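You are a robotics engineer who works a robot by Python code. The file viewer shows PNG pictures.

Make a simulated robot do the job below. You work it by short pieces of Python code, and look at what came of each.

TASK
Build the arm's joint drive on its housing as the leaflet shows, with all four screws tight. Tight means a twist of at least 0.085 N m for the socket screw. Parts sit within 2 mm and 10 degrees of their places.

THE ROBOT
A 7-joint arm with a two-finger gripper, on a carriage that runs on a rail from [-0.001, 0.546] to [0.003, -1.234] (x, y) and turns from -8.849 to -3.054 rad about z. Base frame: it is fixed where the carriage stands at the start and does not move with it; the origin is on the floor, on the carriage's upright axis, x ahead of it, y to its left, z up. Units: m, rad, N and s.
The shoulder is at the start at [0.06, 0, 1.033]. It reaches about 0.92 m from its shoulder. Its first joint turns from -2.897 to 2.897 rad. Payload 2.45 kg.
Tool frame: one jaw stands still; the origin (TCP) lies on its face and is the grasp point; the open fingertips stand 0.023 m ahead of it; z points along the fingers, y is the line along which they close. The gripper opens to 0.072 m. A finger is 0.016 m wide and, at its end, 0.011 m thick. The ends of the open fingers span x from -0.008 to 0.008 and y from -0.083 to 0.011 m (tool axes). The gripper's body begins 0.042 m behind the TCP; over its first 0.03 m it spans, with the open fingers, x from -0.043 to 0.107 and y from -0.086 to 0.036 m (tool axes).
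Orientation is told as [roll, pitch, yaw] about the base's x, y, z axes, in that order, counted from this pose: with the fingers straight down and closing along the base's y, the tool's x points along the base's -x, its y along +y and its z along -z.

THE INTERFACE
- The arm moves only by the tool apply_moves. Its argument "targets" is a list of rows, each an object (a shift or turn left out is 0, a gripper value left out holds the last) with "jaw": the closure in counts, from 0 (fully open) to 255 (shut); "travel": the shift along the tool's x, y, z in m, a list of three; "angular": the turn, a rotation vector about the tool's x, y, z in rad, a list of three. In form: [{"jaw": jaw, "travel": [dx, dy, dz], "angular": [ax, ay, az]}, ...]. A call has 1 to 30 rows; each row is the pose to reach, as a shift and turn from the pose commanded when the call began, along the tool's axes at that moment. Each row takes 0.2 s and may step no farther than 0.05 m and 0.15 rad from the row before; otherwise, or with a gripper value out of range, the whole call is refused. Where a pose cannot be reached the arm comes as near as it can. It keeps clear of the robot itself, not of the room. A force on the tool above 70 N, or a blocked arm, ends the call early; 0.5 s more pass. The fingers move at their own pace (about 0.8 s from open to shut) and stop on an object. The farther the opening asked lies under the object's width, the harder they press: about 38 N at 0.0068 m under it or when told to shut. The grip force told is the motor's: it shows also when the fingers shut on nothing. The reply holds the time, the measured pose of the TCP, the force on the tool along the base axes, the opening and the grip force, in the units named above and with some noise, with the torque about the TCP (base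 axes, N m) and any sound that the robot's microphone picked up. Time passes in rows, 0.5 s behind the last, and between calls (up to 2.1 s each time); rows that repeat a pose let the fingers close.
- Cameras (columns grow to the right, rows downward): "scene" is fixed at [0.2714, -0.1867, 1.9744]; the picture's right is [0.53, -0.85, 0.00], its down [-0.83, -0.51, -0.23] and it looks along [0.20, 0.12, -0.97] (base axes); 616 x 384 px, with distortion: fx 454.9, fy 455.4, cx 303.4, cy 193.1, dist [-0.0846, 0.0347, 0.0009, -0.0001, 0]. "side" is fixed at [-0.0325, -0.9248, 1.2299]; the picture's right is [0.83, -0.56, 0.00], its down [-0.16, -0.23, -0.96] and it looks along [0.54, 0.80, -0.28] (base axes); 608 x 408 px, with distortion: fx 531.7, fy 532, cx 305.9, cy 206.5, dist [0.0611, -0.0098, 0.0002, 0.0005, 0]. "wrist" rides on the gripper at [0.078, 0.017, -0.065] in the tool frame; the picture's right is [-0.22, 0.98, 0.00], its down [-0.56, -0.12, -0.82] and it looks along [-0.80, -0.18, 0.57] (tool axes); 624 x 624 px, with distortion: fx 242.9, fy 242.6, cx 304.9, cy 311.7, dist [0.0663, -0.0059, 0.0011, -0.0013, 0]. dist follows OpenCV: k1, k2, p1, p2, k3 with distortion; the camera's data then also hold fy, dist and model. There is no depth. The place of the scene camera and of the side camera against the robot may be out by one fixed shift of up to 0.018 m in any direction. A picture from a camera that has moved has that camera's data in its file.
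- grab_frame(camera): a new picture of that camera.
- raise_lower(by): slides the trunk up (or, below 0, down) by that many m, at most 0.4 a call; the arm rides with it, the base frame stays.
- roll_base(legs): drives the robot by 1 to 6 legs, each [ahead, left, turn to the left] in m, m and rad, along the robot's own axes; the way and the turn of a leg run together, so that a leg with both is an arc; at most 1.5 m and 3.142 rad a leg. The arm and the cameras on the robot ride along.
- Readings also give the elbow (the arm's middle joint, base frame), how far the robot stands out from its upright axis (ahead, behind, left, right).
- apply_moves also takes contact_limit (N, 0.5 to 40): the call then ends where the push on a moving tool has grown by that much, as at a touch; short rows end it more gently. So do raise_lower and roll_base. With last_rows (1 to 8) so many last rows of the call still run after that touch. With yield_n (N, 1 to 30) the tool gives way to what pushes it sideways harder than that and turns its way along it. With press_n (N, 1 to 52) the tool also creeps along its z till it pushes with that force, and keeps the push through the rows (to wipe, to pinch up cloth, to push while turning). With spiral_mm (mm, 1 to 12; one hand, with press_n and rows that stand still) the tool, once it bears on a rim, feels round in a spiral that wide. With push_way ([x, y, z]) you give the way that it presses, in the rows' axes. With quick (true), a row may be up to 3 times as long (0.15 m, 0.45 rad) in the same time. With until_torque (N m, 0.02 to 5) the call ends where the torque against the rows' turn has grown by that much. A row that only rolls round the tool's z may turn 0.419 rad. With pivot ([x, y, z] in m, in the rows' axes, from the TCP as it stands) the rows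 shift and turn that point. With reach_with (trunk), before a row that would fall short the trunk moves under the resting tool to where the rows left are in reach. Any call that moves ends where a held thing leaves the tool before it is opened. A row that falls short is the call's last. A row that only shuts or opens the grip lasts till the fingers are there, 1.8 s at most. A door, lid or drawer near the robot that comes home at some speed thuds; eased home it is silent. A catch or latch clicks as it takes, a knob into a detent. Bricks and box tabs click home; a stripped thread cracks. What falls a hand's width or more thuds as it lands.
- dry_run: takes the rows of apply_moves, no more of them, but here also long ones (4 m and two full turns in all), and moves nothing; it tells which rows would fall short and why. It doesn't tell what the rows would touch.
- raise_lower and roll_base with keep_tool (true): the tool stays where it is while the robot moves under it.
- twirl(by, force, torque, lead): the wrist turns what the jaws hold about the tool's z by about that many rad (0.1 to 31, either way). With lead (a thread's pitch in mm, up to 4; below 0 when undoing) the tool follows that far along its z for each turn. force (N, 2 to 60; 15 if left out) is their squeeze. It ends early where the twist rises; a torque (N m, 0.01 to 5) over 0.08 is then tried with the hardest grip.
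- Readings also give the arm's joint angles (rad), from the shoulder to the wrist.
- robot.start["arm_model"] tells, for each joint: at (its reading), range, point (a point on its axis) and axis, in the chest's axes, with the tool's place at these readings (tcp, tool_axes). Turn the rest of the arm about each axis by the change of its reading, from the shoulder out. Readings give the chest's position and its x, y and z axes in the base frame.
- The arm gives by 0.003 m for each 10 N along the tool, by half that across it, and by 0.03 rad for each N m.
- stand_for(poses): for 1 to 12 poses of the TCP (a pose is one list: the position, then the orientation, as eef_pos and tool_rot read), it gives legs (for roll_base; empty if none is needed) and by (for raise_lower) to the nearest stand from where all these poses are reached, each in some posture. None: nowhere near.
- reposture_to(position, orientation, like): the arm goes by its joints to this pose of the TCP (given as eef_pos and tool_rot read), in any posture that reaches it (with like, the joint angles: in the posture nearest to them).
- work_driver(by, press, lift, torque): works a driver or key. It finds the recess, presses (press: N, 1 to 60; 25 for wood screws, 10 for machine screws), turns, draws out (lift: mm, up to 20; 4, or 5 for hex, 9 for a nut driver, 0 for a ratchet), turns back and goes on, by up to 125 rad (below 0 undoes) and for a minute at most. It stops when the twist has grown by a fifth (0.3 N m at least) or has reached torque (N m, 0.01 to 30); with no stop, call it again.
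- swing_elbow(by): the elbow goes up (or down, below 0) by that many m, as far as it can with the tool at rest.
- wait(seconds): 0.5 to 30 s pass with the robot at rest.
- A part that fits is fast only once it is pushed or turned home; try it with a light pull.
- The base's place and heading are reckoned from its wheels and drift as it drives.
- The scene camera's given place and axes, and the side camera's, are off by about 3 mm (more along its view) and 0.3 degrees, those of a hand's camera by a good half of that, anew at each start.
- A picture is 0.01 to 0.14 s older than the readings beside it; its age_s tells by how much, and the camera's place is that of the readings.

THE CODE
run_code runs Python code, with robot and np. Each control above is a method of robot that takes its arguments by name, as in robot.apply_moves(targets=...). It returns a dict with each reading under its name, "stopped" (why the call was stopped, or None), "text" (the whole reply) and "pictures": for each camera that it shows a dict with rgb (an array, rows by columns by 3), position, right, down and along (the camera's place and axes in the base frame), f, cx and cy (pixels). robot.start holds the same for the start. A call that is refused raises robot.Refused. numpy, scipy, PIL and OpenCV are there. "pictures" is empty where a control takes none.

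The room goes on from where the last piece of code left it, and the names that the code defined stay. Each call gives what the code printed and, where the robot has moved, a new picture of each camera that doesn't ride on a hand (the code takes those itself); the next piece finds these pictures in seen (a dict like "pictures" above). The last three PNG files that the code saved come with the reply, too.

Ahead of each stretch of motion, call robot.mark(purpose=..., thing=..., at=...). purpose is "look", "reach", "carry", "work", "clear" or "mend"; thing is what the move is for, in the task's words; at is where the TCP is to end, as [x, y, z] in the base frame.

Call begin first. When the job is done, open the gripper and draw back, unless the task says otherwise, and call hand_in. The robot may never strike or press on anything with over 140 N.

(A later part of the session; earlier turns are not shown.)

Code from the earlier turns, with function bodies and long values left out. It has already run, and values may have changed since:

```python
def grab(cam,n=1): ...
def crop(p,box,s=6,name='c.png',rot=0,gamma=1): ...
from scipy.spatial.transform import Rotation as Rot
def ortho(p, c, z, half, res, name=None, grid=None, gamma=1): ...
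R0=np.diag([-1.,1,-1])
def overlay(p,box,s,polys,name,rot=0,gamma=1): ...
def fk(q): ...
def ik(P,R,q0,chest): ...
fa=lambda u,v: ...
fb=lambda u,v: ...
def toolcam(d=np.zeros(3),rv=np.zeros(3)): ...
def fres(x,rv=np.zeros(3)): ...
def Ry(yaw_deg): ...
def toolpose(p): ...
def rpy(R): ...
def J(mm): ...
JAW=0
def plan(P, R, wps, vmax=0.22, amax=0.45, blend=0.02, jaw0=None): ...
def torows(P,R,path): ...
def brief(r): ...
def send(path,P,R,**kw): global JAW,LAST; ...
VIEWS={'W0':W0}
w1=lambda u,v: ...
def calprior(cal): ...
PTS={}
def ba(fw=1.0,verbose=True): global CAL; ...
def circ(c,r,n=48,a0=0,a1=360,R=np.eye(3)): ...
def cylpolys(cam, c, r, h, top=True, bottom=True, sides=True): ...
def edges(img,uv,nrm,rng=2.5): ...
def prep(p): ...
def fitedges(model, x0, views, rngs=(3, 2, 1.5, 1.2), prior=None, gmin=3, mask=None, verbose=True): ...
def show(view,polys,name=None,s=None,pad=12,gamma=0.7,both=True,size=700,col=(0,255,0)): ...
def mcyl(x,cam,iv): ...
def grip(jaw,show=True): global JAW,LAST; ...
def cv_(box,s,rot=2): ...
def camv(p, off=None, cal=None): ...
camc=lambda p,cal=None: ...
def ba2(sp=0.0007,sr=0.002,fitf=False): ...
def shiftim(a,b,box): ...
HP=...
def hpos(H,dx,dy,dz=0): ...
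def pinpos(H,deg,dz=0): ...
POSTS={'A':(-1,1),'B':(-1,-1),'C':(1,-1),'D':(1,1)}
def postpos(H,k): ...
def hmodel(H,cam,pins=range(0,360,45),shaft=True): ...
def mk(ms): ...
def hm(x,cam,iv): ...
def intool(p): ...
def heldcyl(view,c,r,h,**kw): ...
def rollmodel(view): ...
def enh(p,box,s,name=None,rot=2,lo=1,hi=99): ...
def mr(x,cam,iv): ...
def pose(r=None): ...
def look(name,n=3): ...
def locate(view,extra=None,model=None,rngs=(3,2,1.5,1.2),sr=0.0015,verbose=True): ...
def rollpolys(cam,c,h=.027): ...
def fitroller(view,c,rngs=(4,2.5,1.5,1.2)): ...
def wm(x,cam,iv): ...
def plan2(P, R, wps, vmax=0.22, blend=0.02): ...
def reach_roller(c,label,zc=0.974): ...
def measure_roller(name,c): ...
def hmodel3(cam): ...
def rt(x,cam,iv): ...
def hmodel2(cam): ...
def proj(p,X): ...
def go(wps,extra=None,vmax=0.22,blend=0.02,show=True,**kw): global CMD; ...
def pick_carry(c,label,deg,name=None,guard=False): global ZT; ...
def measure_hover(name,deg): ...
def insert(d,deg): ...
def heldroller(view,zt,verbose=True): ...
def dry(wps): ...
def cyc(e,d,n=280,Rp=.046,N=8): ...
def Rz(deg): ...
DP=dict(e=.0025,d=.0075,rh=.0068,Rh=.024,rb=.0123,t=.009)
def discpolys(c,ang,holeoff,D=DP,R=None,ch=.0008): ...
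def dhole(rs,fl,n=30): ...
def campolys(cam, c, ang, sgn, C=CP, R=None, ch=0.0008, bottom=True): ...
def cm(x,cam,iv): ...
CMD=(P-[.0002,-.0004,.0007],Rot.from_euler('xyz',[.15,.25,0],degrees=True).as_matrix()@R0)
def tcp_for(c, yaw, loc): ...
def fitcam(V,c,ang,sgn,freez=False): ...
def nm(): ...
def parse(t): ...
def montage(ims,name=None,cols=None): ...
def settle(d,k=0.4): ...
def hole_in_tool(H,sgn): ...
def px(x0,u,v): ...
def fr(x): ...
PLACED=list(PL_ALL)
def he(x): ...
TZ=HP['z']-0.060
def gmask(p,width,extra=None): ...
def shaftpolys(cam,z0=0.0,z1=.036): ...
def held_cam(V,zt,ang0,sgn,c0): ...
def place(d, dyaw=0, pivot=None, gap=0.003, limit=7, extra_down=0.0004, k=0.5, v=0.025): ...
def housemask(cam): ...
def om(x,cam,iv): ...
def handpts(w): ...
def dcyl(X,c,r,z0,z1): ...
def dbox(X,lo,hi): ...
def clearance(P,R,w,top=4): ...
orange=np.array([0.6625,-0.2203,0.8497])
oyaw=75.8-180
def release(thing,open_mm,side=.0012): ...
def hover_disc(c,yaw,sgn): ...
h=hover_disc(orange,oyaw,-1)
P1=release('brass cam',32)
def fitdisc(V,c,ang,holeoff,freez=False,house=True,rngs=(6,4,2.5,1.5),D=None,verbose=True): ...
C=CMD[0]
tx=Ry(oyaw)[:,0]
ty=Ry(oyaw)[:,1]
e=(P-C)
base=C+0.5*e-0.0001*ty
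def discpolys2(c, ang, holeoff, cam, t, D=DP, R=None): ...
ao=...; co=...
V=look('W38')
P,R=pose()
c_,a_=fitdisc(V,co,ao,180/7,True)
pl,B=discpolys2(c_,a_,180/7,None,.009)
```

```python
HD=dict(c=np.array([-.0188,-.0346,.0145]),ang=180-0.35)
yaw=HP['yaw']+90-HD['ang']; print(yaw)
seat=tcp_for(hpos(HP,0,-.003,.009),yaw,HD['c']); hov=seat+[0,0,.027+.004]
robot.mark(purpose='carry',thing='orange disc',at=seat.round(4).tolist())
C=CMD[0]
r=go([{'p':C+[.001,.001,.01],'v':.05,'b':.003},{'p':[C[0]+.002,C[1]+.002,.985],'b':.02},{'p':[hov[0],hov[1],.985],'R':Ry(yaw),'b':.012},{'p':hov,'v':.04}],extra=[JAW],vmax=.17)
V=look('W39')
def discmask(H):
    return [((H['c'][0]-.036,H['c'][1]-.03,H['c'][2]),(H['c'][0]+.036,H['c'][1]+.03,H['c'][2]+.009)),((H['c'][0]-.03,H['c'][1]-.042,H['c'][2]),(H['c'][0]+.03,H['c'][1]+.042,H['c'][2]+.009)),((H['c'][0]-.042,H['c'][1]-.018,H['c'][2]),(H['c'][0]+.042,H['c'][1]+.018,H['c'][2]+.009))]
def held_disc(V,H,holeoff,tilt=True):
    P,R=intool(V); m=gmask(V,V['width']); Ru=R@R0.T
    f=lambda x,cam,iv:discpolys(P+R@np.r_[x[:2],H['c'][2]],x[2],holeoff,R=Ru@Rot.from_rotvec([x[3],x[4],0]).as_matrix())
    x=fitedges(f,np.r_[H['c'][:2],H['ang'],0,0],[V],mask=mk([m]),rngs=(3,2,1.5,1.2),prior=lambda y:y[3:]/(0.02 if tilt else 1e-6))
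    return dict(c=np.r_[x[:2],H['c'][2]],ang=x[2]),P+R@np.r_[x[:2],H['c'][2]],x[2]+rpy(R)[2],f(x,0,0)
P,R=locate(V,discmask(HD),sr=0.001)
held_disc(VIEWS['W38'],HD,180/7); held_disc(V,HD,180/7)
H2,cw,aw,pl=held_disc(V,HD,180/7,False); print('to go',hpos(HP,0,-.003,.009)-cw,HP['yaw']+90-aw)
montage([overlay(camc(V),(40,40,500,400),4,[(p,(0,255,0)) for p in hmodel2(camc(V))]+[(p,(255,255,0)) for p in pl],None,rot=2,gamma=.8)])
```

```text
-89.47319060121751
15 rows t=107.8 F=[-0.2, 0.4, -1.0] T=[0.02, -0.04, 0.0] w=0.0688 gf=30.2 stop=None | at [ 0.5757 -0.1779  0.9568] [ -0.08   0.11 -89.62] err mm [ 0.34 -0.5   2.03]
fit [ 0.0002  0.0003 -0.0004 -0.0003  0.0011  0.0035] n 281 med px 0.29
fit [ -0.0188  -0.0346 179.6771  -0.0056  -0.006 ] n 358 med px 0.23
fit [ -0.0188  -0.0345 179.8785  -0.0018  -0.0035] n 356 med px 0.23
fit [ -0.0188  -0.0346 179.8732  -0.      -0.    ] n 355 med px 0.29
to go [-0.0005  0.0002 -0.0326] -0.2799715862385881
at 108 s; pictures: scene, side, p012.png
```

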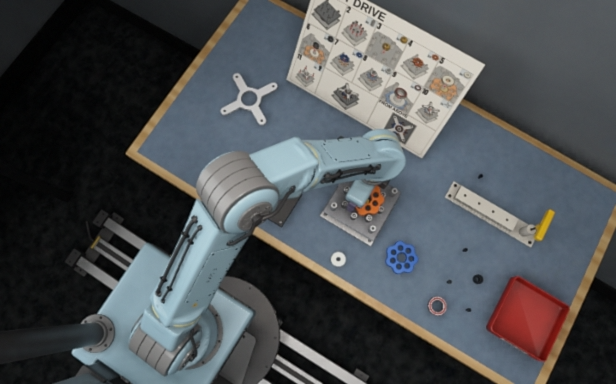

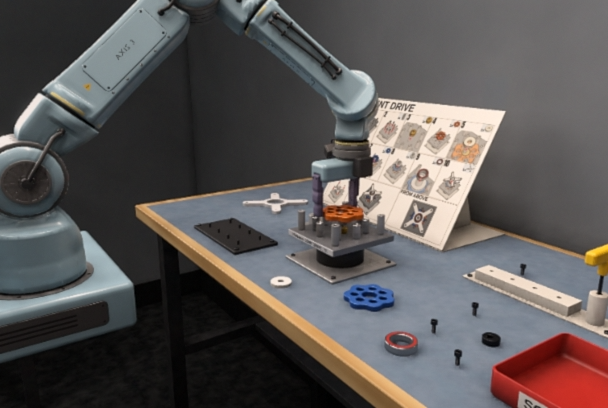

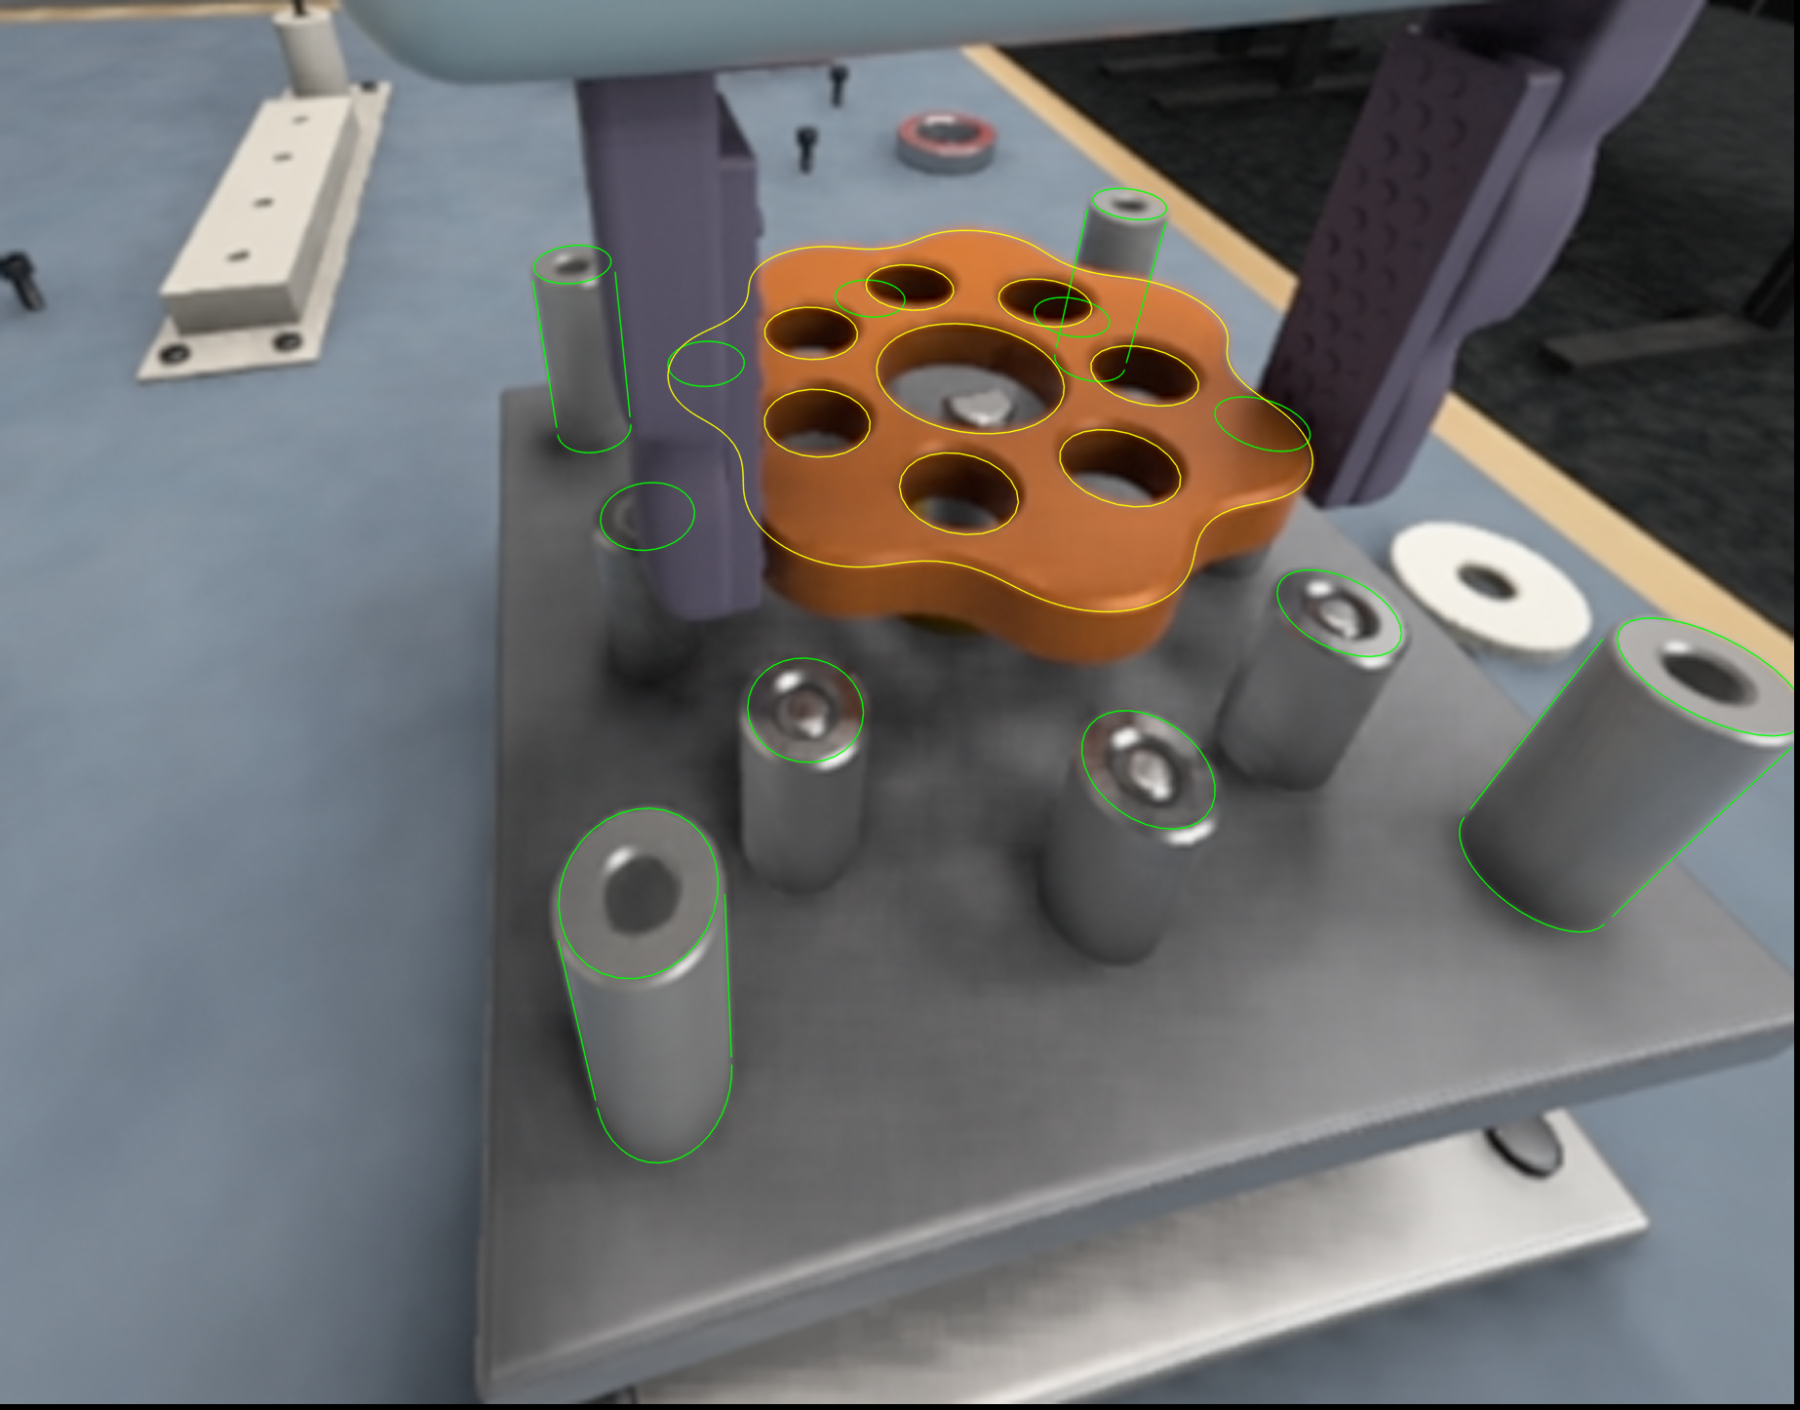

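```python
r=place([-.0005,.0002,-.0326],-0.28,cw,gap=.005,limit=3.5,extra_down=-0.0002,v=.02)
V=look('W40'); P,R=locate(V,discmask(HD),sr=0.001); H2,cw,aw,pl=held_disc(V,HD,180/7,True); print('to go',hpos(HP,0,-.003,.009)-cw,HP['yaw']+90-aw)
montage([overlay(camc(V),(40,40,500,400),3,[(p,(255,255,0)) for p in pl],None,rot=2,gamma=.8)])
```

```text
11 rows t=110.2 F=[-0.4, 2.5, -1.0] T=[0.1, -0.07, -0.13] w=0.0688 gf=30.1 stop=stopped in row 9: the force on the tool changed by as much as was asked; the commanded pose now lies on the row's line, as far along as the tool got | at [ 0.5758 -0.1781  0.9344] [ -0.16   0.22 -89.76] err mm [ 0.69 -0.49 12.05]
went down mm 22.4 of 32.6
fit [-0.     -0.0002  0.0004  0.0019 -0.0022  0.0017] n 307 med px 0.25
fit [ -0.0189  -0.0346 179.7036  -0.0026  -0.0081] n 345 med px 0.3
to go [-0.0003  0.0008 -0.0109] 0.13382692478191416
at 110 s; pictures: scene, side, p013.png
```

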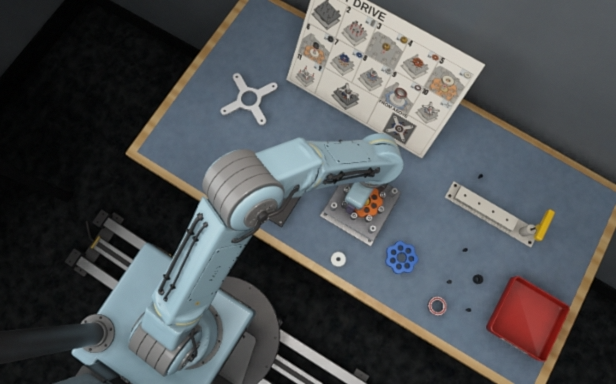

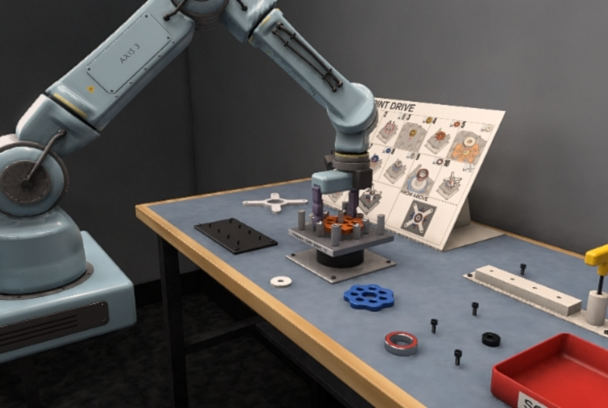

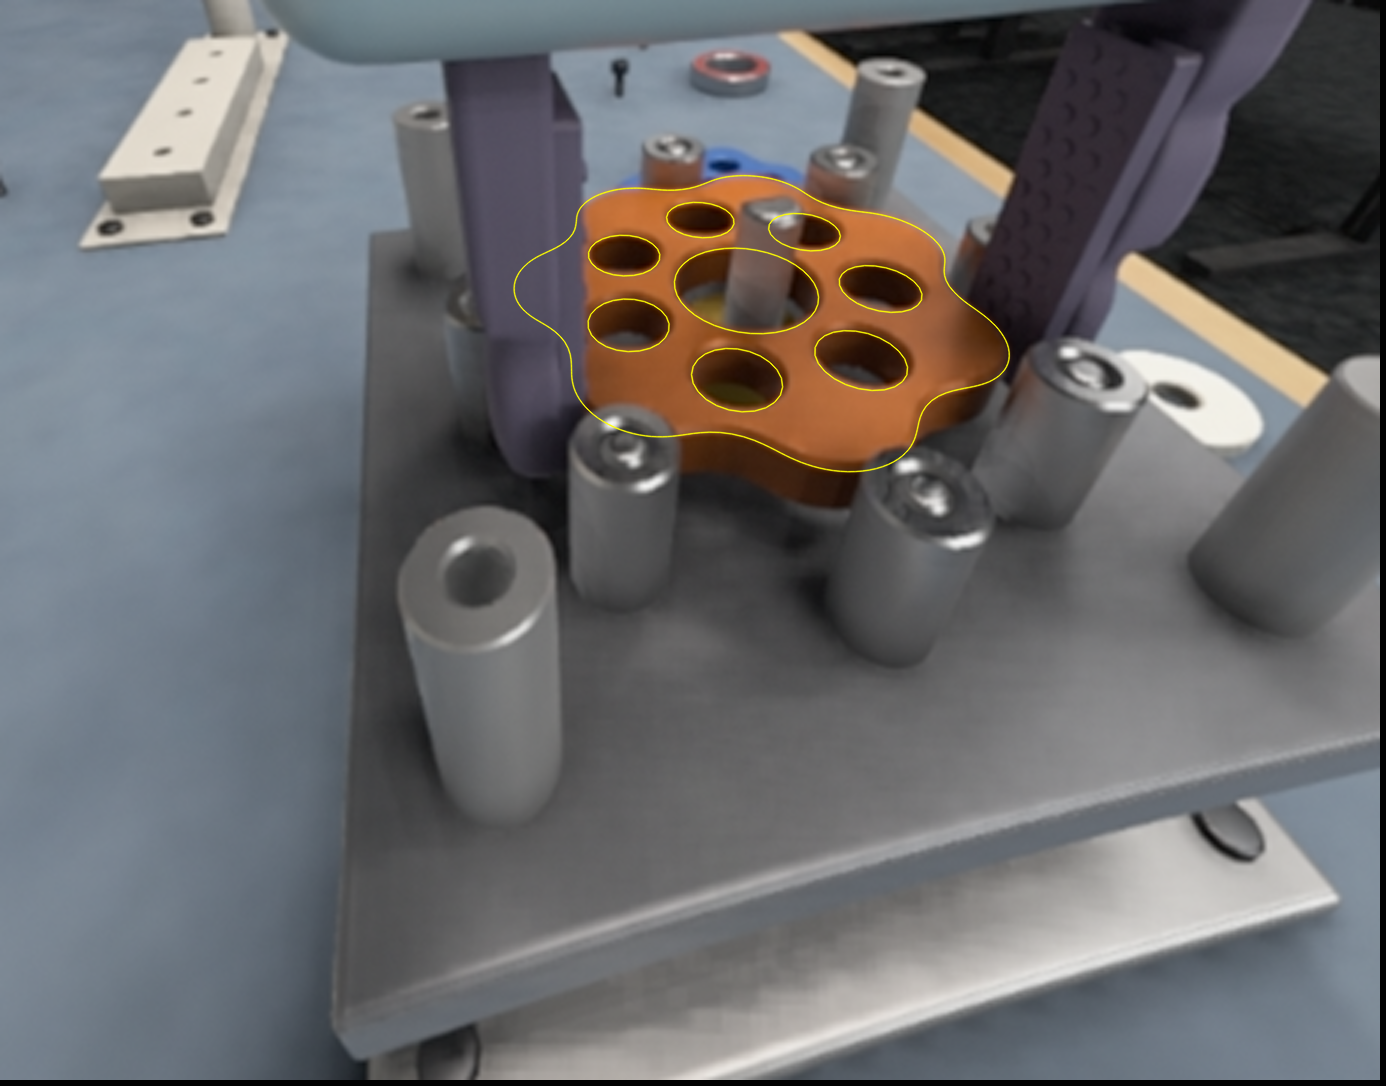

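```python
C=CMD[0]; l=np.array([-.0002,.0008,0]); print(C)
r=go([{'p':C+l,'v':.004,'b':.0002},{'p':C+l+[0,0,-.003],'v':.008,'b':.0002},{'p':C+l+[0,0,-.0112],'v':.015}],contact_limit=5)
V=look('W41'); P,R=locate(V,discmask(HD),sr=0.001); H2,cw,aw,pl=held_disc(V,HD,180/7,True); print('to go',hpos(HP,0,-.003,.009)-cw,HP['yaw']+90-aw)
montage([overlay(camc(V),(40,40,500,400),3,[(p,(255,255,0)) for p in pl],None,rot=2,gamma=.8)])
```

```text
[ 0.5751 -0.1776  0.9344]
6 rows t=112.2 F=[0.6, 0.7, -0.1] T=[0.0, -0.02, 0.01] w=0.0688 gf=29.8 stop=stopped in row 6: the force on the tool changed by as much as was asked; the commanded pose now lies on the row's line, as far along as the tool got | at [ 0.5741 -0.1776  0.9242] [ -0.15   0.09 -89.55] err mm [-0.87 -0.82  0.99]
fit [ 0.0004  0.0001  0.0002  0.0013 -0.0009  0.0018] n 277 med px 0.3
fit [ -0.0193  -0.0348 180.1092   0.0005  -0.0007] n 296 med px 0.32
to go [ 0.0011  0.0006 -0.0007] -0.4886346618369686
at 112 s; pictures: scene, side, p014.png
```

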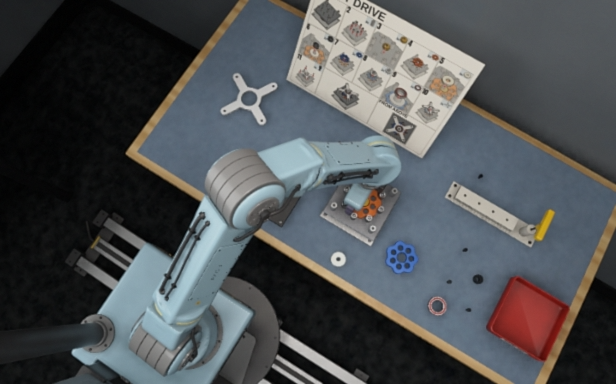

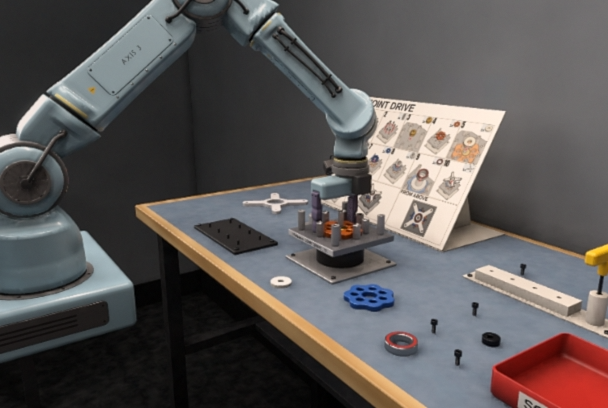

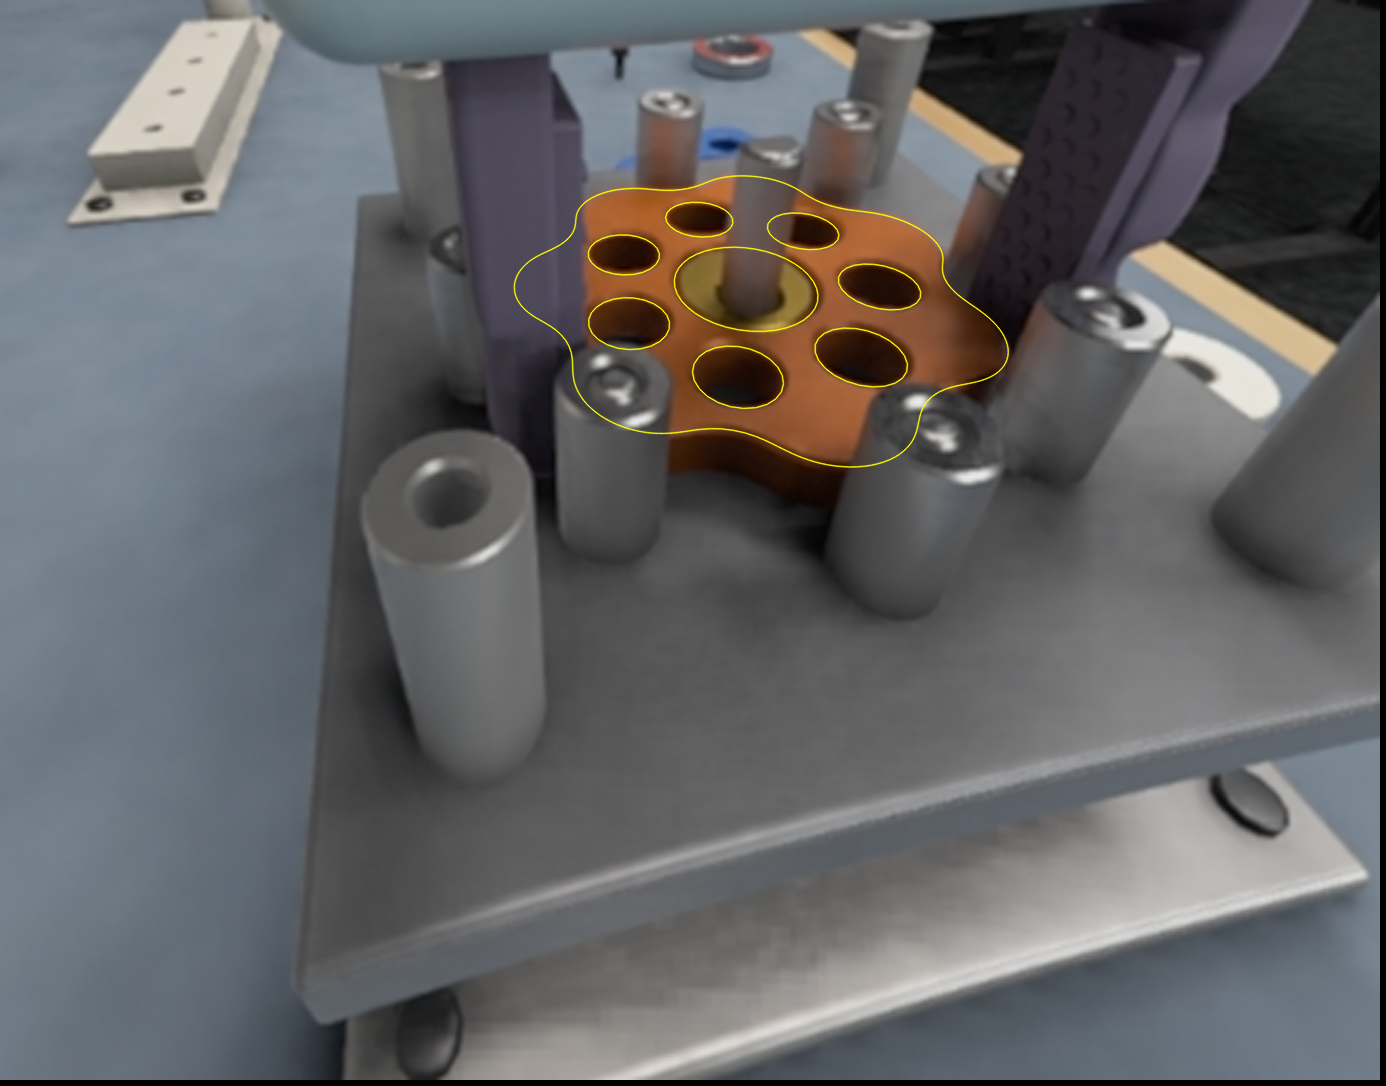

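```python
P,R=pose(); CMD=(CMD[0]+0.5*(P-CMD[0])*[1,1,0],CMD[1])
wash=np.array([0.3980,-0.2152,TZ+.0045]); wyaw=-67.5
g=tcp_for(wash,wyaw,[0,-.0205,.0193]); h=g+[0,0,.013]
print(clearance(g,Ry(wyaw),.046))
P1=release('orange disc',72,side=.0006)
robot.mark(purpose='reach',thing='white washer',at=g.round(4).tolist())
r=go([{'p':P1+[0,0,.001],'v':.01,'b':.0003},{'p':P1+[0,0,.012],'v':.03,'b':.001},{'p':P1+[0,0,.034],'v':.06,'b':.001},{'p':[P1[0],P1[1],.98],'b':.008},{'p':[h[0],h[1],.98],'R':Ry(wyaw),'b':.03,'jaw':J(46)},{'p':h+[0,0,.025],'b':.003},{'p':h,'v':.06}],extra=[J(46)])
V=look('W42')
def ringpolys(cam,c,ro,ri,t,ch=.0007,R=None):
    c=np.array(c); return cylpolys(cam,c-[0,0,ch*.4],ro-ch*.4,t-ch*.8,top='far',sides=False)+[circ(c-[0,0,ch],ri,30)]
def fitring(V,c,ro,ri,t,free=False,extra=None,rngs=(6,4,2.5,1.5),verbose=True):
    m=gmask(V,V['width'],extra)
    x=fitedges(lambda x,cam,iv:ringpolys(cam,np.r_[x[:2],c[2]],x[2],x[3],x[4]),np.r_[c[:2],ro,ri,t],[V],mask=mk([m]),rngs=rngs,prior=lambda y:(y[2:]-[ro,ri,t])/(0.002 if free else 1e-6),verbose=verbose)
    return np.r_[x[:2],c[2]],x[2:]
cwash,dims=fitring(V,wash,.018,.0054,.0045,True); P,R=pose(); print(R.T@(cwash-P))
montage([show(V,ringpolys(camc(V),cwash,*dims),size=450),crop(V,(0,0,624,400),1,None,rot=2,gamma=.8)])
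Sn=grab('scene',8); Dn=grab('side',8)
bl=PTS['black']
montage([ortho(camc(v),bl[:2],TZ+.0097,0.016,0.00006,gamma=0.45) for v in (Sn,Dn,VIEWS['W34'])])
```

```text
[('plate', 'body', 6.9), ('postB', 'body', 18.6), ('roller180', 'body', 34.3), ('foot', 'fix', 34.4)]
16 rows t=116.0 F=[0.3, 0.1, -1.4] T=[0.0, 0.0, 0.0] w=0.0459 gf=0.0 stop=None | at [ 0.4175 -0.2068  0.8778] [  0.08  -0.17 -67.5 ] err mm [0.54 0.57 0.71]
fit [ 0.3973 -0.2159  0.0184  0.0054  0.0008] n 69 med px 0.1
[-0.0006 -0.0222  0.033 ]
at 116 s; pictures: scene, side, p015.png, p016.png
```

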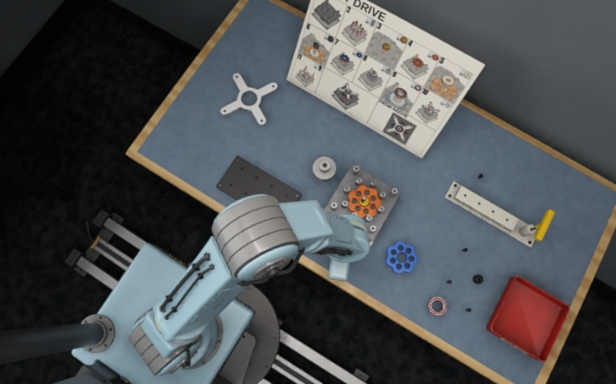

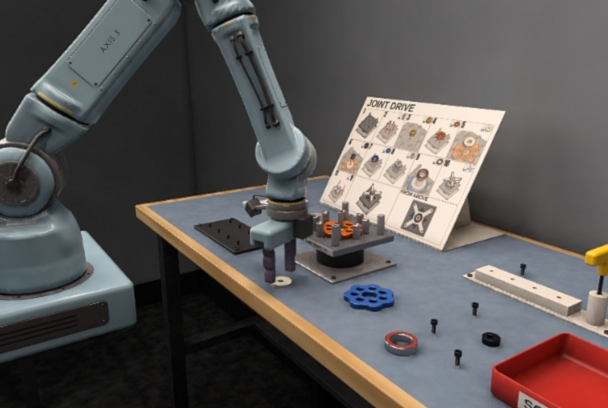

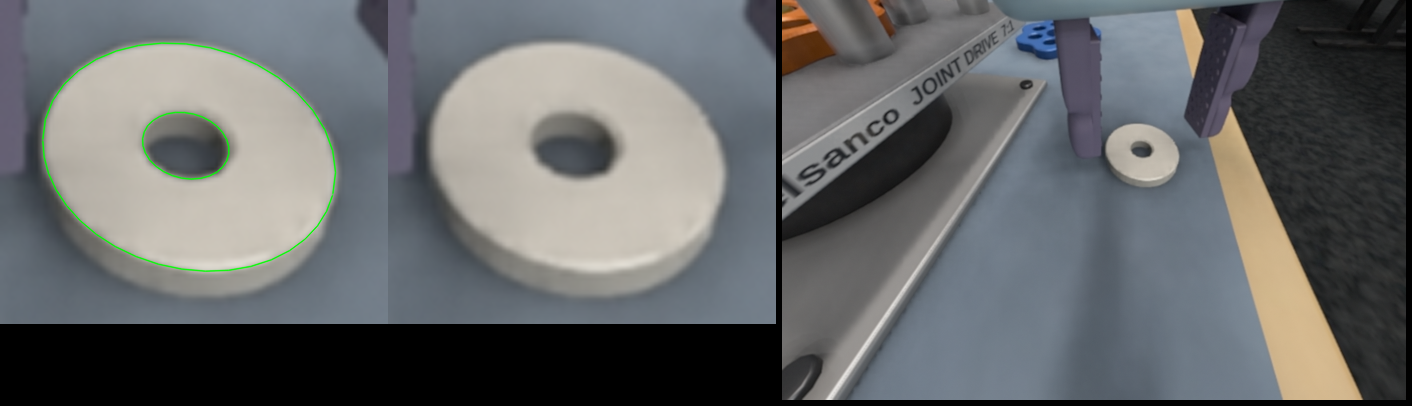

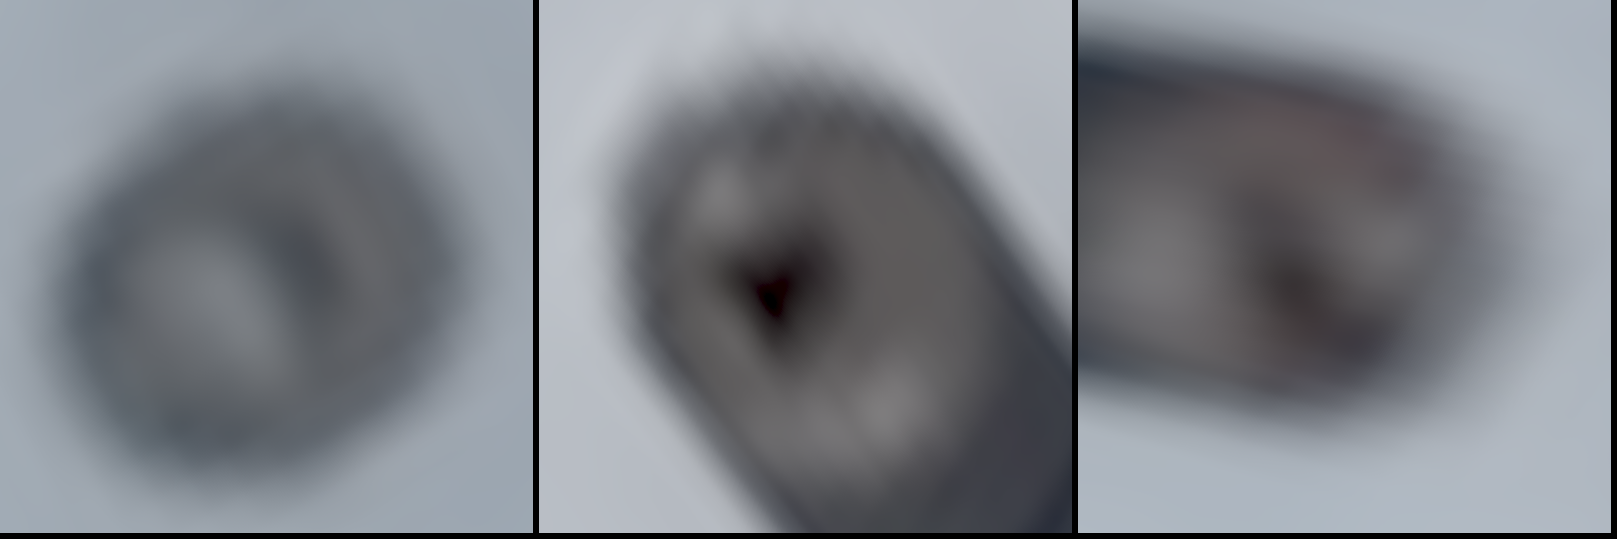

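```python
def ringpolys2(cam,c,ro,ri,t,ch=.0006):
    c=np.array(c); return [circ(c-[0,0,ch*.3],ro-ch*.5,40)]+cylpolys(cam,c,ro-ch*.4,t-ch*.4,top=False,sides=False)+[circ(c-[0,0,ch],ri,30)]
def fitring(V,c,ro,ri,t,free=False,extra=None,rngs=(4,2.5,1.5),verbose=True,freez=False):
    m=gmask(V,V['width'],extra); sg=0.002 if free else 1e-6
    x=fitedges(lambda x,cam,iv:ringpolys2(cam,x[:3],x[3],x[4],x[5]),np.r_[c,ro,ri,t],[V],mask=mk([m]),rngs=rngs,prior=lambda y:(y[2:]-[c[2],ro,ri,t])/np.r_[1 if freez else 1e-6,sg,sg,sg],verbose=verbose)
    return x[:3],x[3:]
cwash,dims=fitring(V,cwash,.018,.0054,.0048,True,rngs=(2,1.5))
P,R=pose(); t=tcp_for(cwash,wyaw,[0,-.0192,0]); t[2]=TZ+.0237
d=settle(t-P,.5); C=CMD[0]; ty=Ry(wyaw)[:,1]
r=go([{'p':C+d+ty*.0007+[0,0,.005],'v':.025,'b':.002},{'p':C+d,'v':.015}],extra=[JAW,J(29)],contact_limit=5)
V=look('W43'); P,R=pose(); c3,dims=fitring(V,cwash,.018,.0054,.0048,True); print('in tool',R.T@(c3-P))
montage([show(V,ringpolys2(camc(V),c3,*dims),size=600)])
```

```text
fit [ 0.3973 -0.2158  0.8448  0.0184  0.0054  0.0051] n 87 med px 0.1
6 rows t=118.2 F=[-0.2, -0.1, 0.0] T=[-0.01, -0.01, -0.01] w=0.0349 gf=29.8 stop=None | at [ 0.4145 -0.2087  0.8627] [  0.01  -0.15 -67.51] err mm [-0.21  0.05 -0.52]
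fit [ 0.398  -0.215   0.8448  0.0185  0.0054  0.0052] n 68 med px 0.13
in tool [ 0.0005 -0.0177  0.018 ]
at 118 s; pictures: scene, side, p017.png
```

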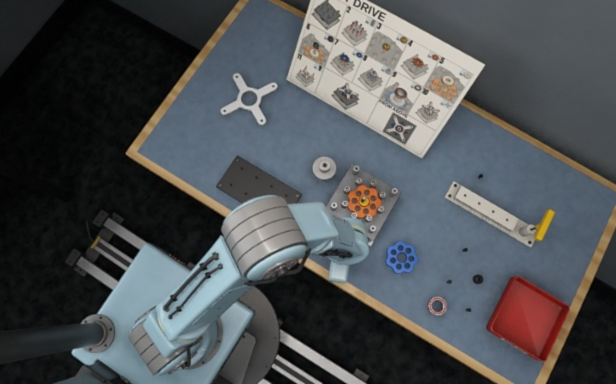

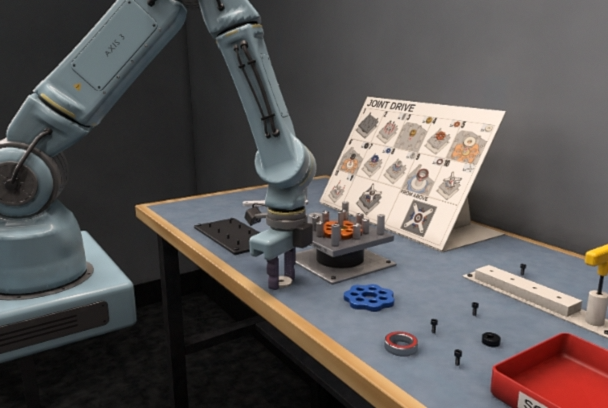

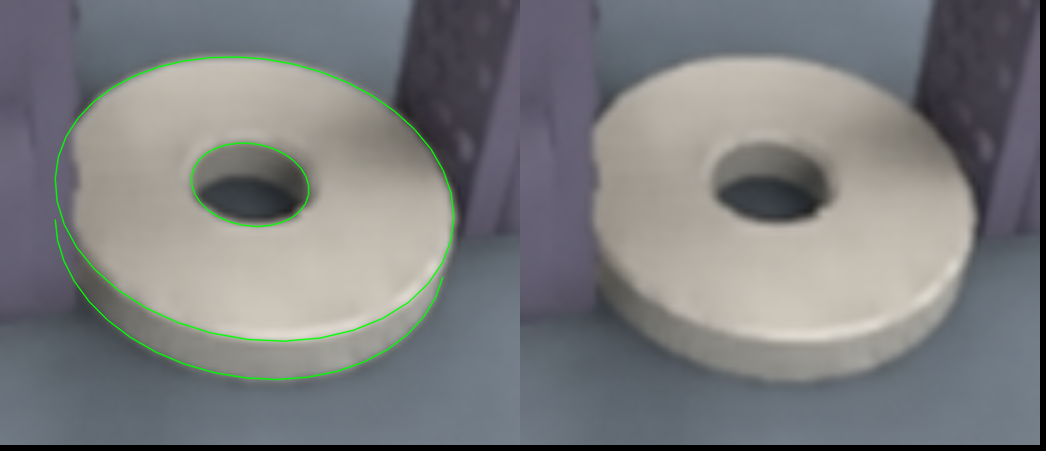

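```python
HW=np.array([.0005,-.0177,.018]); tW=.005
seat=tcp_for(hpos(HP,0,0,.0095+tW),wyaw,HW); hov=seat+[0,0,.0385-.0095+.0035]
print(clearance(seat,Ry(wyaw),.044))
robot.mark(purpose='carry',thing='white washer',at=seat.round(4).tolist())
C=CMD[0]
r=go([{'p':[C[0],C[1],.99],'b':.03},{'p':[hov[0],hov[1],.99],'b':.014},{'p':hov,'v':.04}],extra=[JAW])
V=look('W44')
def ringmask(H,ro,t): return [((H[0]-ro*.75,H[1]-ro*.75,H[2]),(H[0]+ro*.75,H[1]+ro*.75,H[2]+t)),((H[0]-ro,H[1]-ro*.45,H[2]),(H[0]+ro,H[1]+ro*.45,H[2]+t)),((H[0]-ro*.45,H[1]-ro,H[2]),(H[0]+ro*.45,H[1]+ro,H[2]+t))]
def hmodel4(cam):
    out=[]
    for k in POSTS:
        c=postpos(HP,k); out+=cylpolys(cam,c-[0,0,.0005],HP['rpost'],HP['hpost']-.0005,top=False,bottom=False)+[circ(c,HP['rpost']-0.0005,32)]
    return out+[circ(pinpos(HP,dd,.0267),.0063,32) for dd in PLACED]
def held_ring(V,H,dims):
    P,R=intool(V); m=gmask(V,V['width'])
    f=lambda x,cam,iv:ringpolys2(cam,P+R@np.r_[x,H[2]],*dims)
    x=fitedges(f,H[:2],[V],mask=mk([m]),rngs=(3,2,1.5,1.2)); return np.r_[x,H[2]],P+R@np.r_[x,H[2]],f(x,camc(V),0)
P,R=locate(V,ringmask(HW,.0185,.005),model=hmodel4,sr=0.001)
H2,cw,pl=held_ring(V,HW,dims); dW_=hpos(HP,0,0,.0095+tW)-cw; print(H2,'to go',dW_)
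montage([overlay(camc(V),(60,20,560,360),3,[(p,(0,255,0)) for p in hmodel4(camc(V))+shaftpolys(camc(V),.0095,.03)]+[(p,(255,0,0)) for p in pl],None,rot=2,gamma=.8)])
```

```text
[('roller225', 'mov', 2.9), ('roller180', 'mov', 3.6), ('roller0', 'fix', 6.1), ('roller45', 'fix', 6.9)]
13 rows t=121.0 F=[-0.3, -0.8, -0.3] T=[0.01, -0.02, 0.0] w=0.0349 gf=29.1 stop=None | at [ 0.5571 -0.1871  0.9644] [  0.06  -0.22 -67.51] err mm [-0.39  0.07 -0.89]
fit [ 0.0003 -0.      0.0001  0.003   0.0065  0.0005] n 304 med px 0.27
fit [ 0.0005 -0.0177] n 69 med px 0.12
[ 0.0005 -0.0177  0.018 ] to go [ 0.0002 -0.     -0.0318]
at 121 s; pictures: scene, side, p018.png
```

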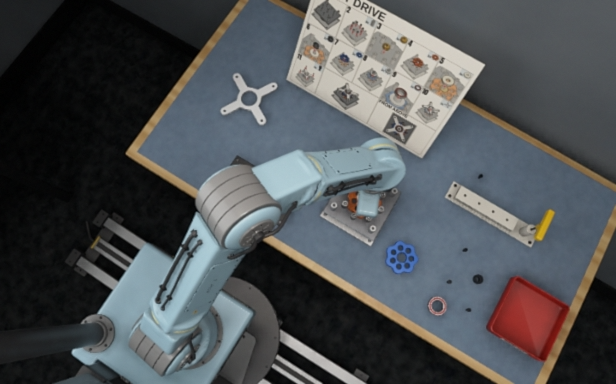

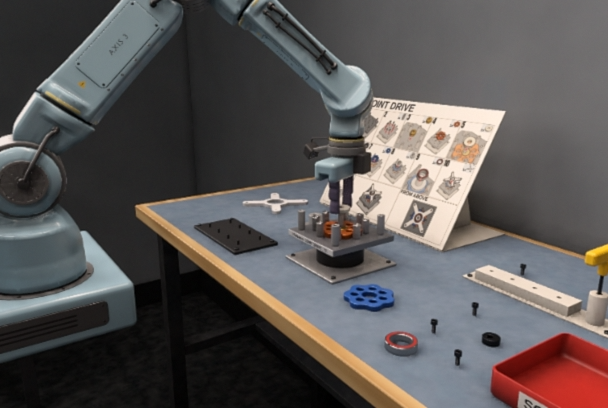

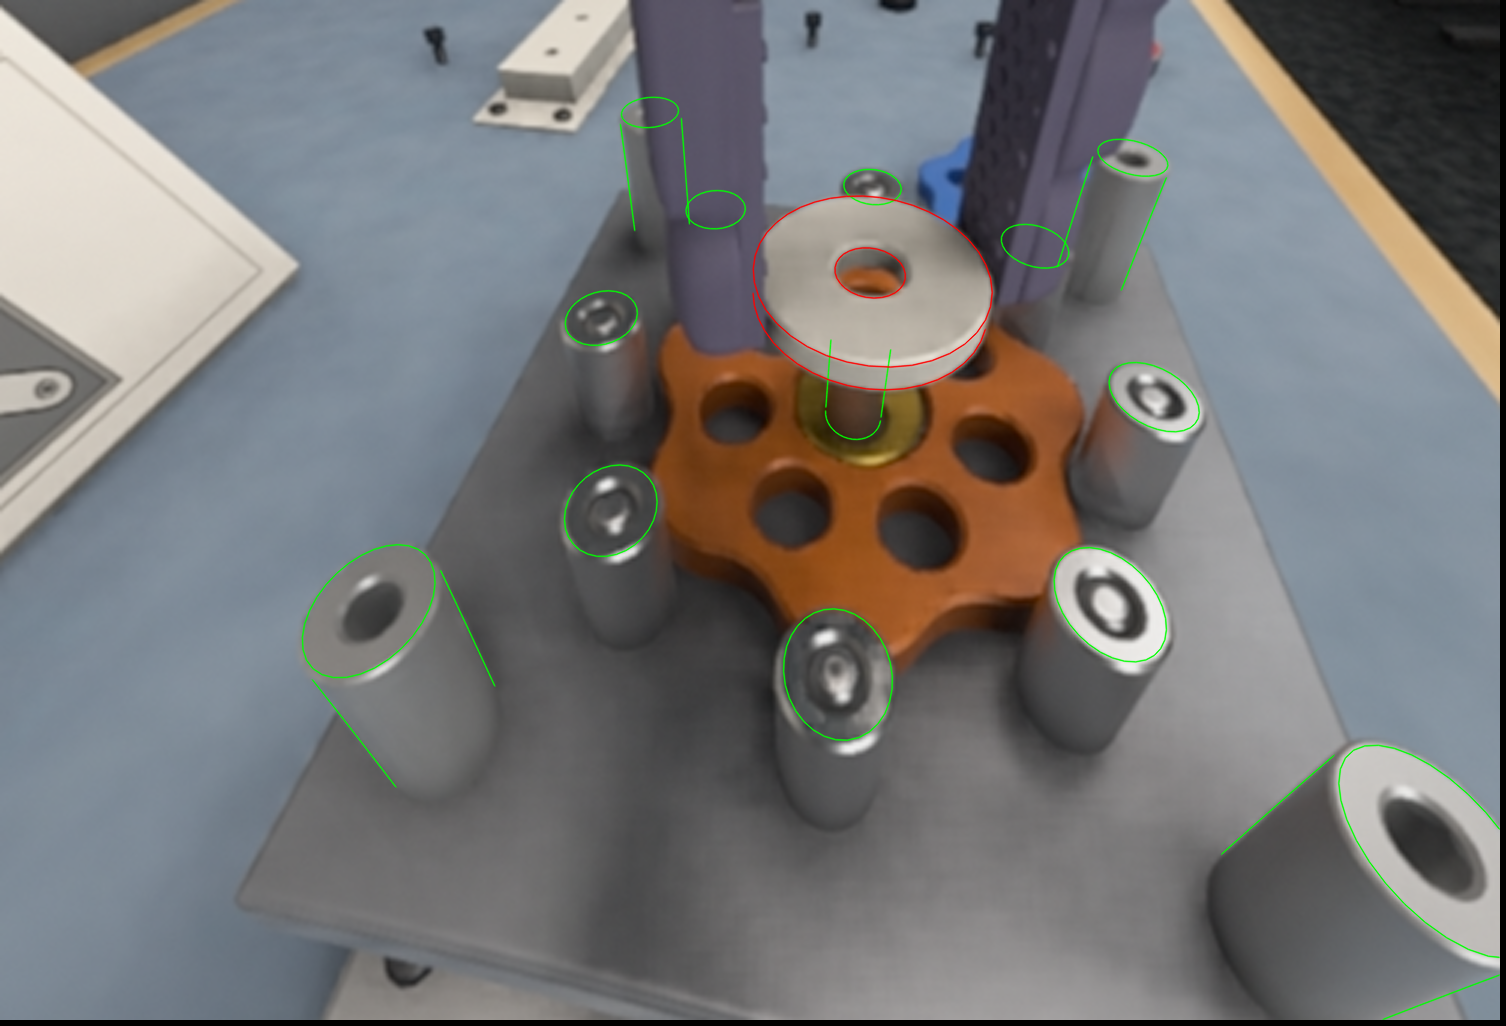

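```python
r=place(dW_,0,None,gap=.003,limit=4,extra_down=0.0,v=.025)
V=look('W45'); montage([crop(V,(130,60,480,380),3,None,rot=2,gamma=.8)])
for yy in (-100,-120): print(robot.stand_for(poses=[list(tcp_for(PTS['black'],yy,[0,-.012,.015]))+[0,0,np.radians(yy)],[.637,.23,.864,0,0,0],[.43,-.46,.864,0,0,0]])['text'])
```

```text
9 rows t=123.4 F=[-0.3, 0.3, -0.1] T=[0.0, 0.01, -0.01] w=0.0349 gf=29.4 stop=stopped in row 9: the force on the tool changed by as much as was asked; the commanded pose now lies on the row's line, as far along as the tool got | at [ 0.5573 -0.1877  0.9396] [ -0.    -0.11 -67.55] err mm [-0.2  -0.59  6.1 ]
went down mm 24.8 of 31.8
legs: [[0.0002, -0.0726, 0.0]]
by: 0.0
legs: [[0.0002, -0.0726, 0.0]]
by: 0.0
at 123 s; pictures: scene, side, p019.png
```

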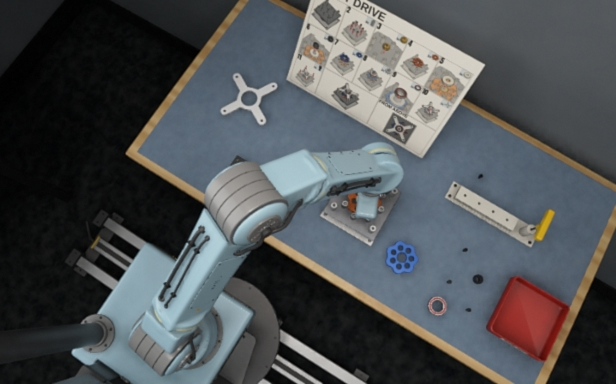

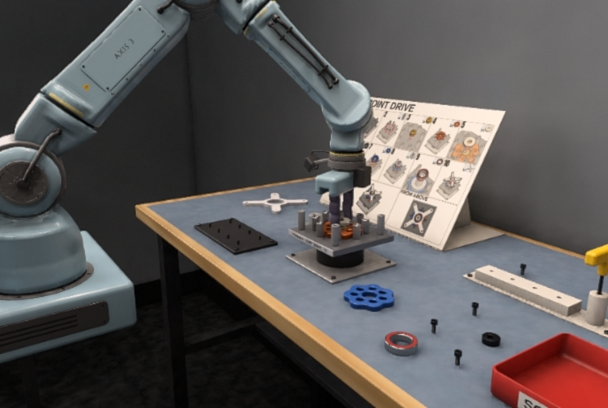

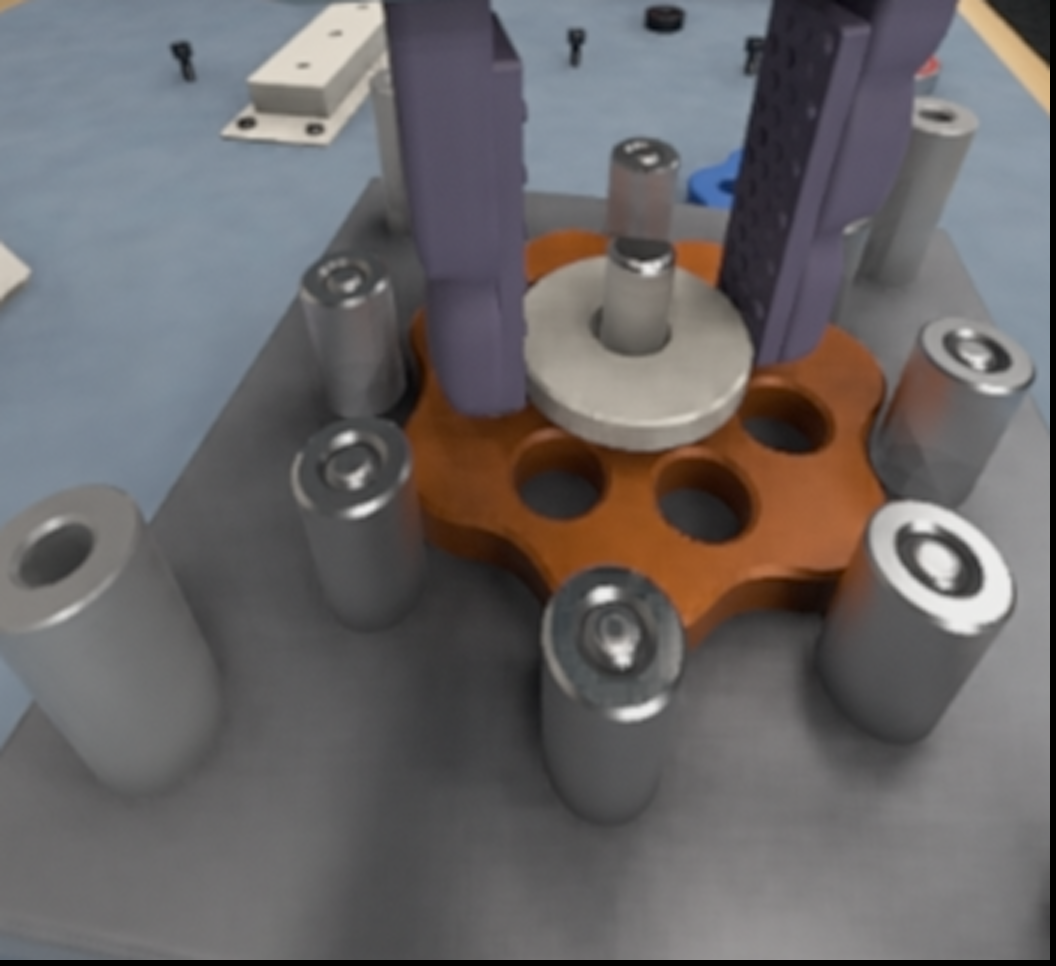

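```python
C=CMD[0]; print(C)
r=go([{'p':C+[0,.0003,-.0072],'v':.012}],contact_limit=5)
V=look('W46'); P,R=locate(V,ringmask(HW,.0185,.005),model=hmodel4,sr=0.001); H2,cw,pl=held_ring(V,HW,dims); print(H2,'to go',hpos(HP,0,0,.0095+tW)-cw)
montage([crop(V,(130,60,480,380),3,None,rot=2,gamma=.8)])
```

```text
[ 0.5575 -0.1872  0.9396]
4 rows t=124.7 F=[-3.0, -1.6, 1.5] T=[-0.03, 0.08, 0.01] w=0.0349 gf=29.4 stop=None | at [ 0.558  -0.1869  0.9337] [ -0.03  -0.33 -67.43] err mm [ 0.52 -0.04  1.3 ]
fit [-0.0003 -0.0001 -0.0007  0.0055  0.0064 -0.0005] n 282 med px 0.28
fit [ 0.0005 -0.0177] n 55 med px 0.11
[ 0.0005 -0.0177  0.018 ] to go [-0.0002 -0.0002 -0.0003]
at 125 s; pictures: scene, side, p020.png
```

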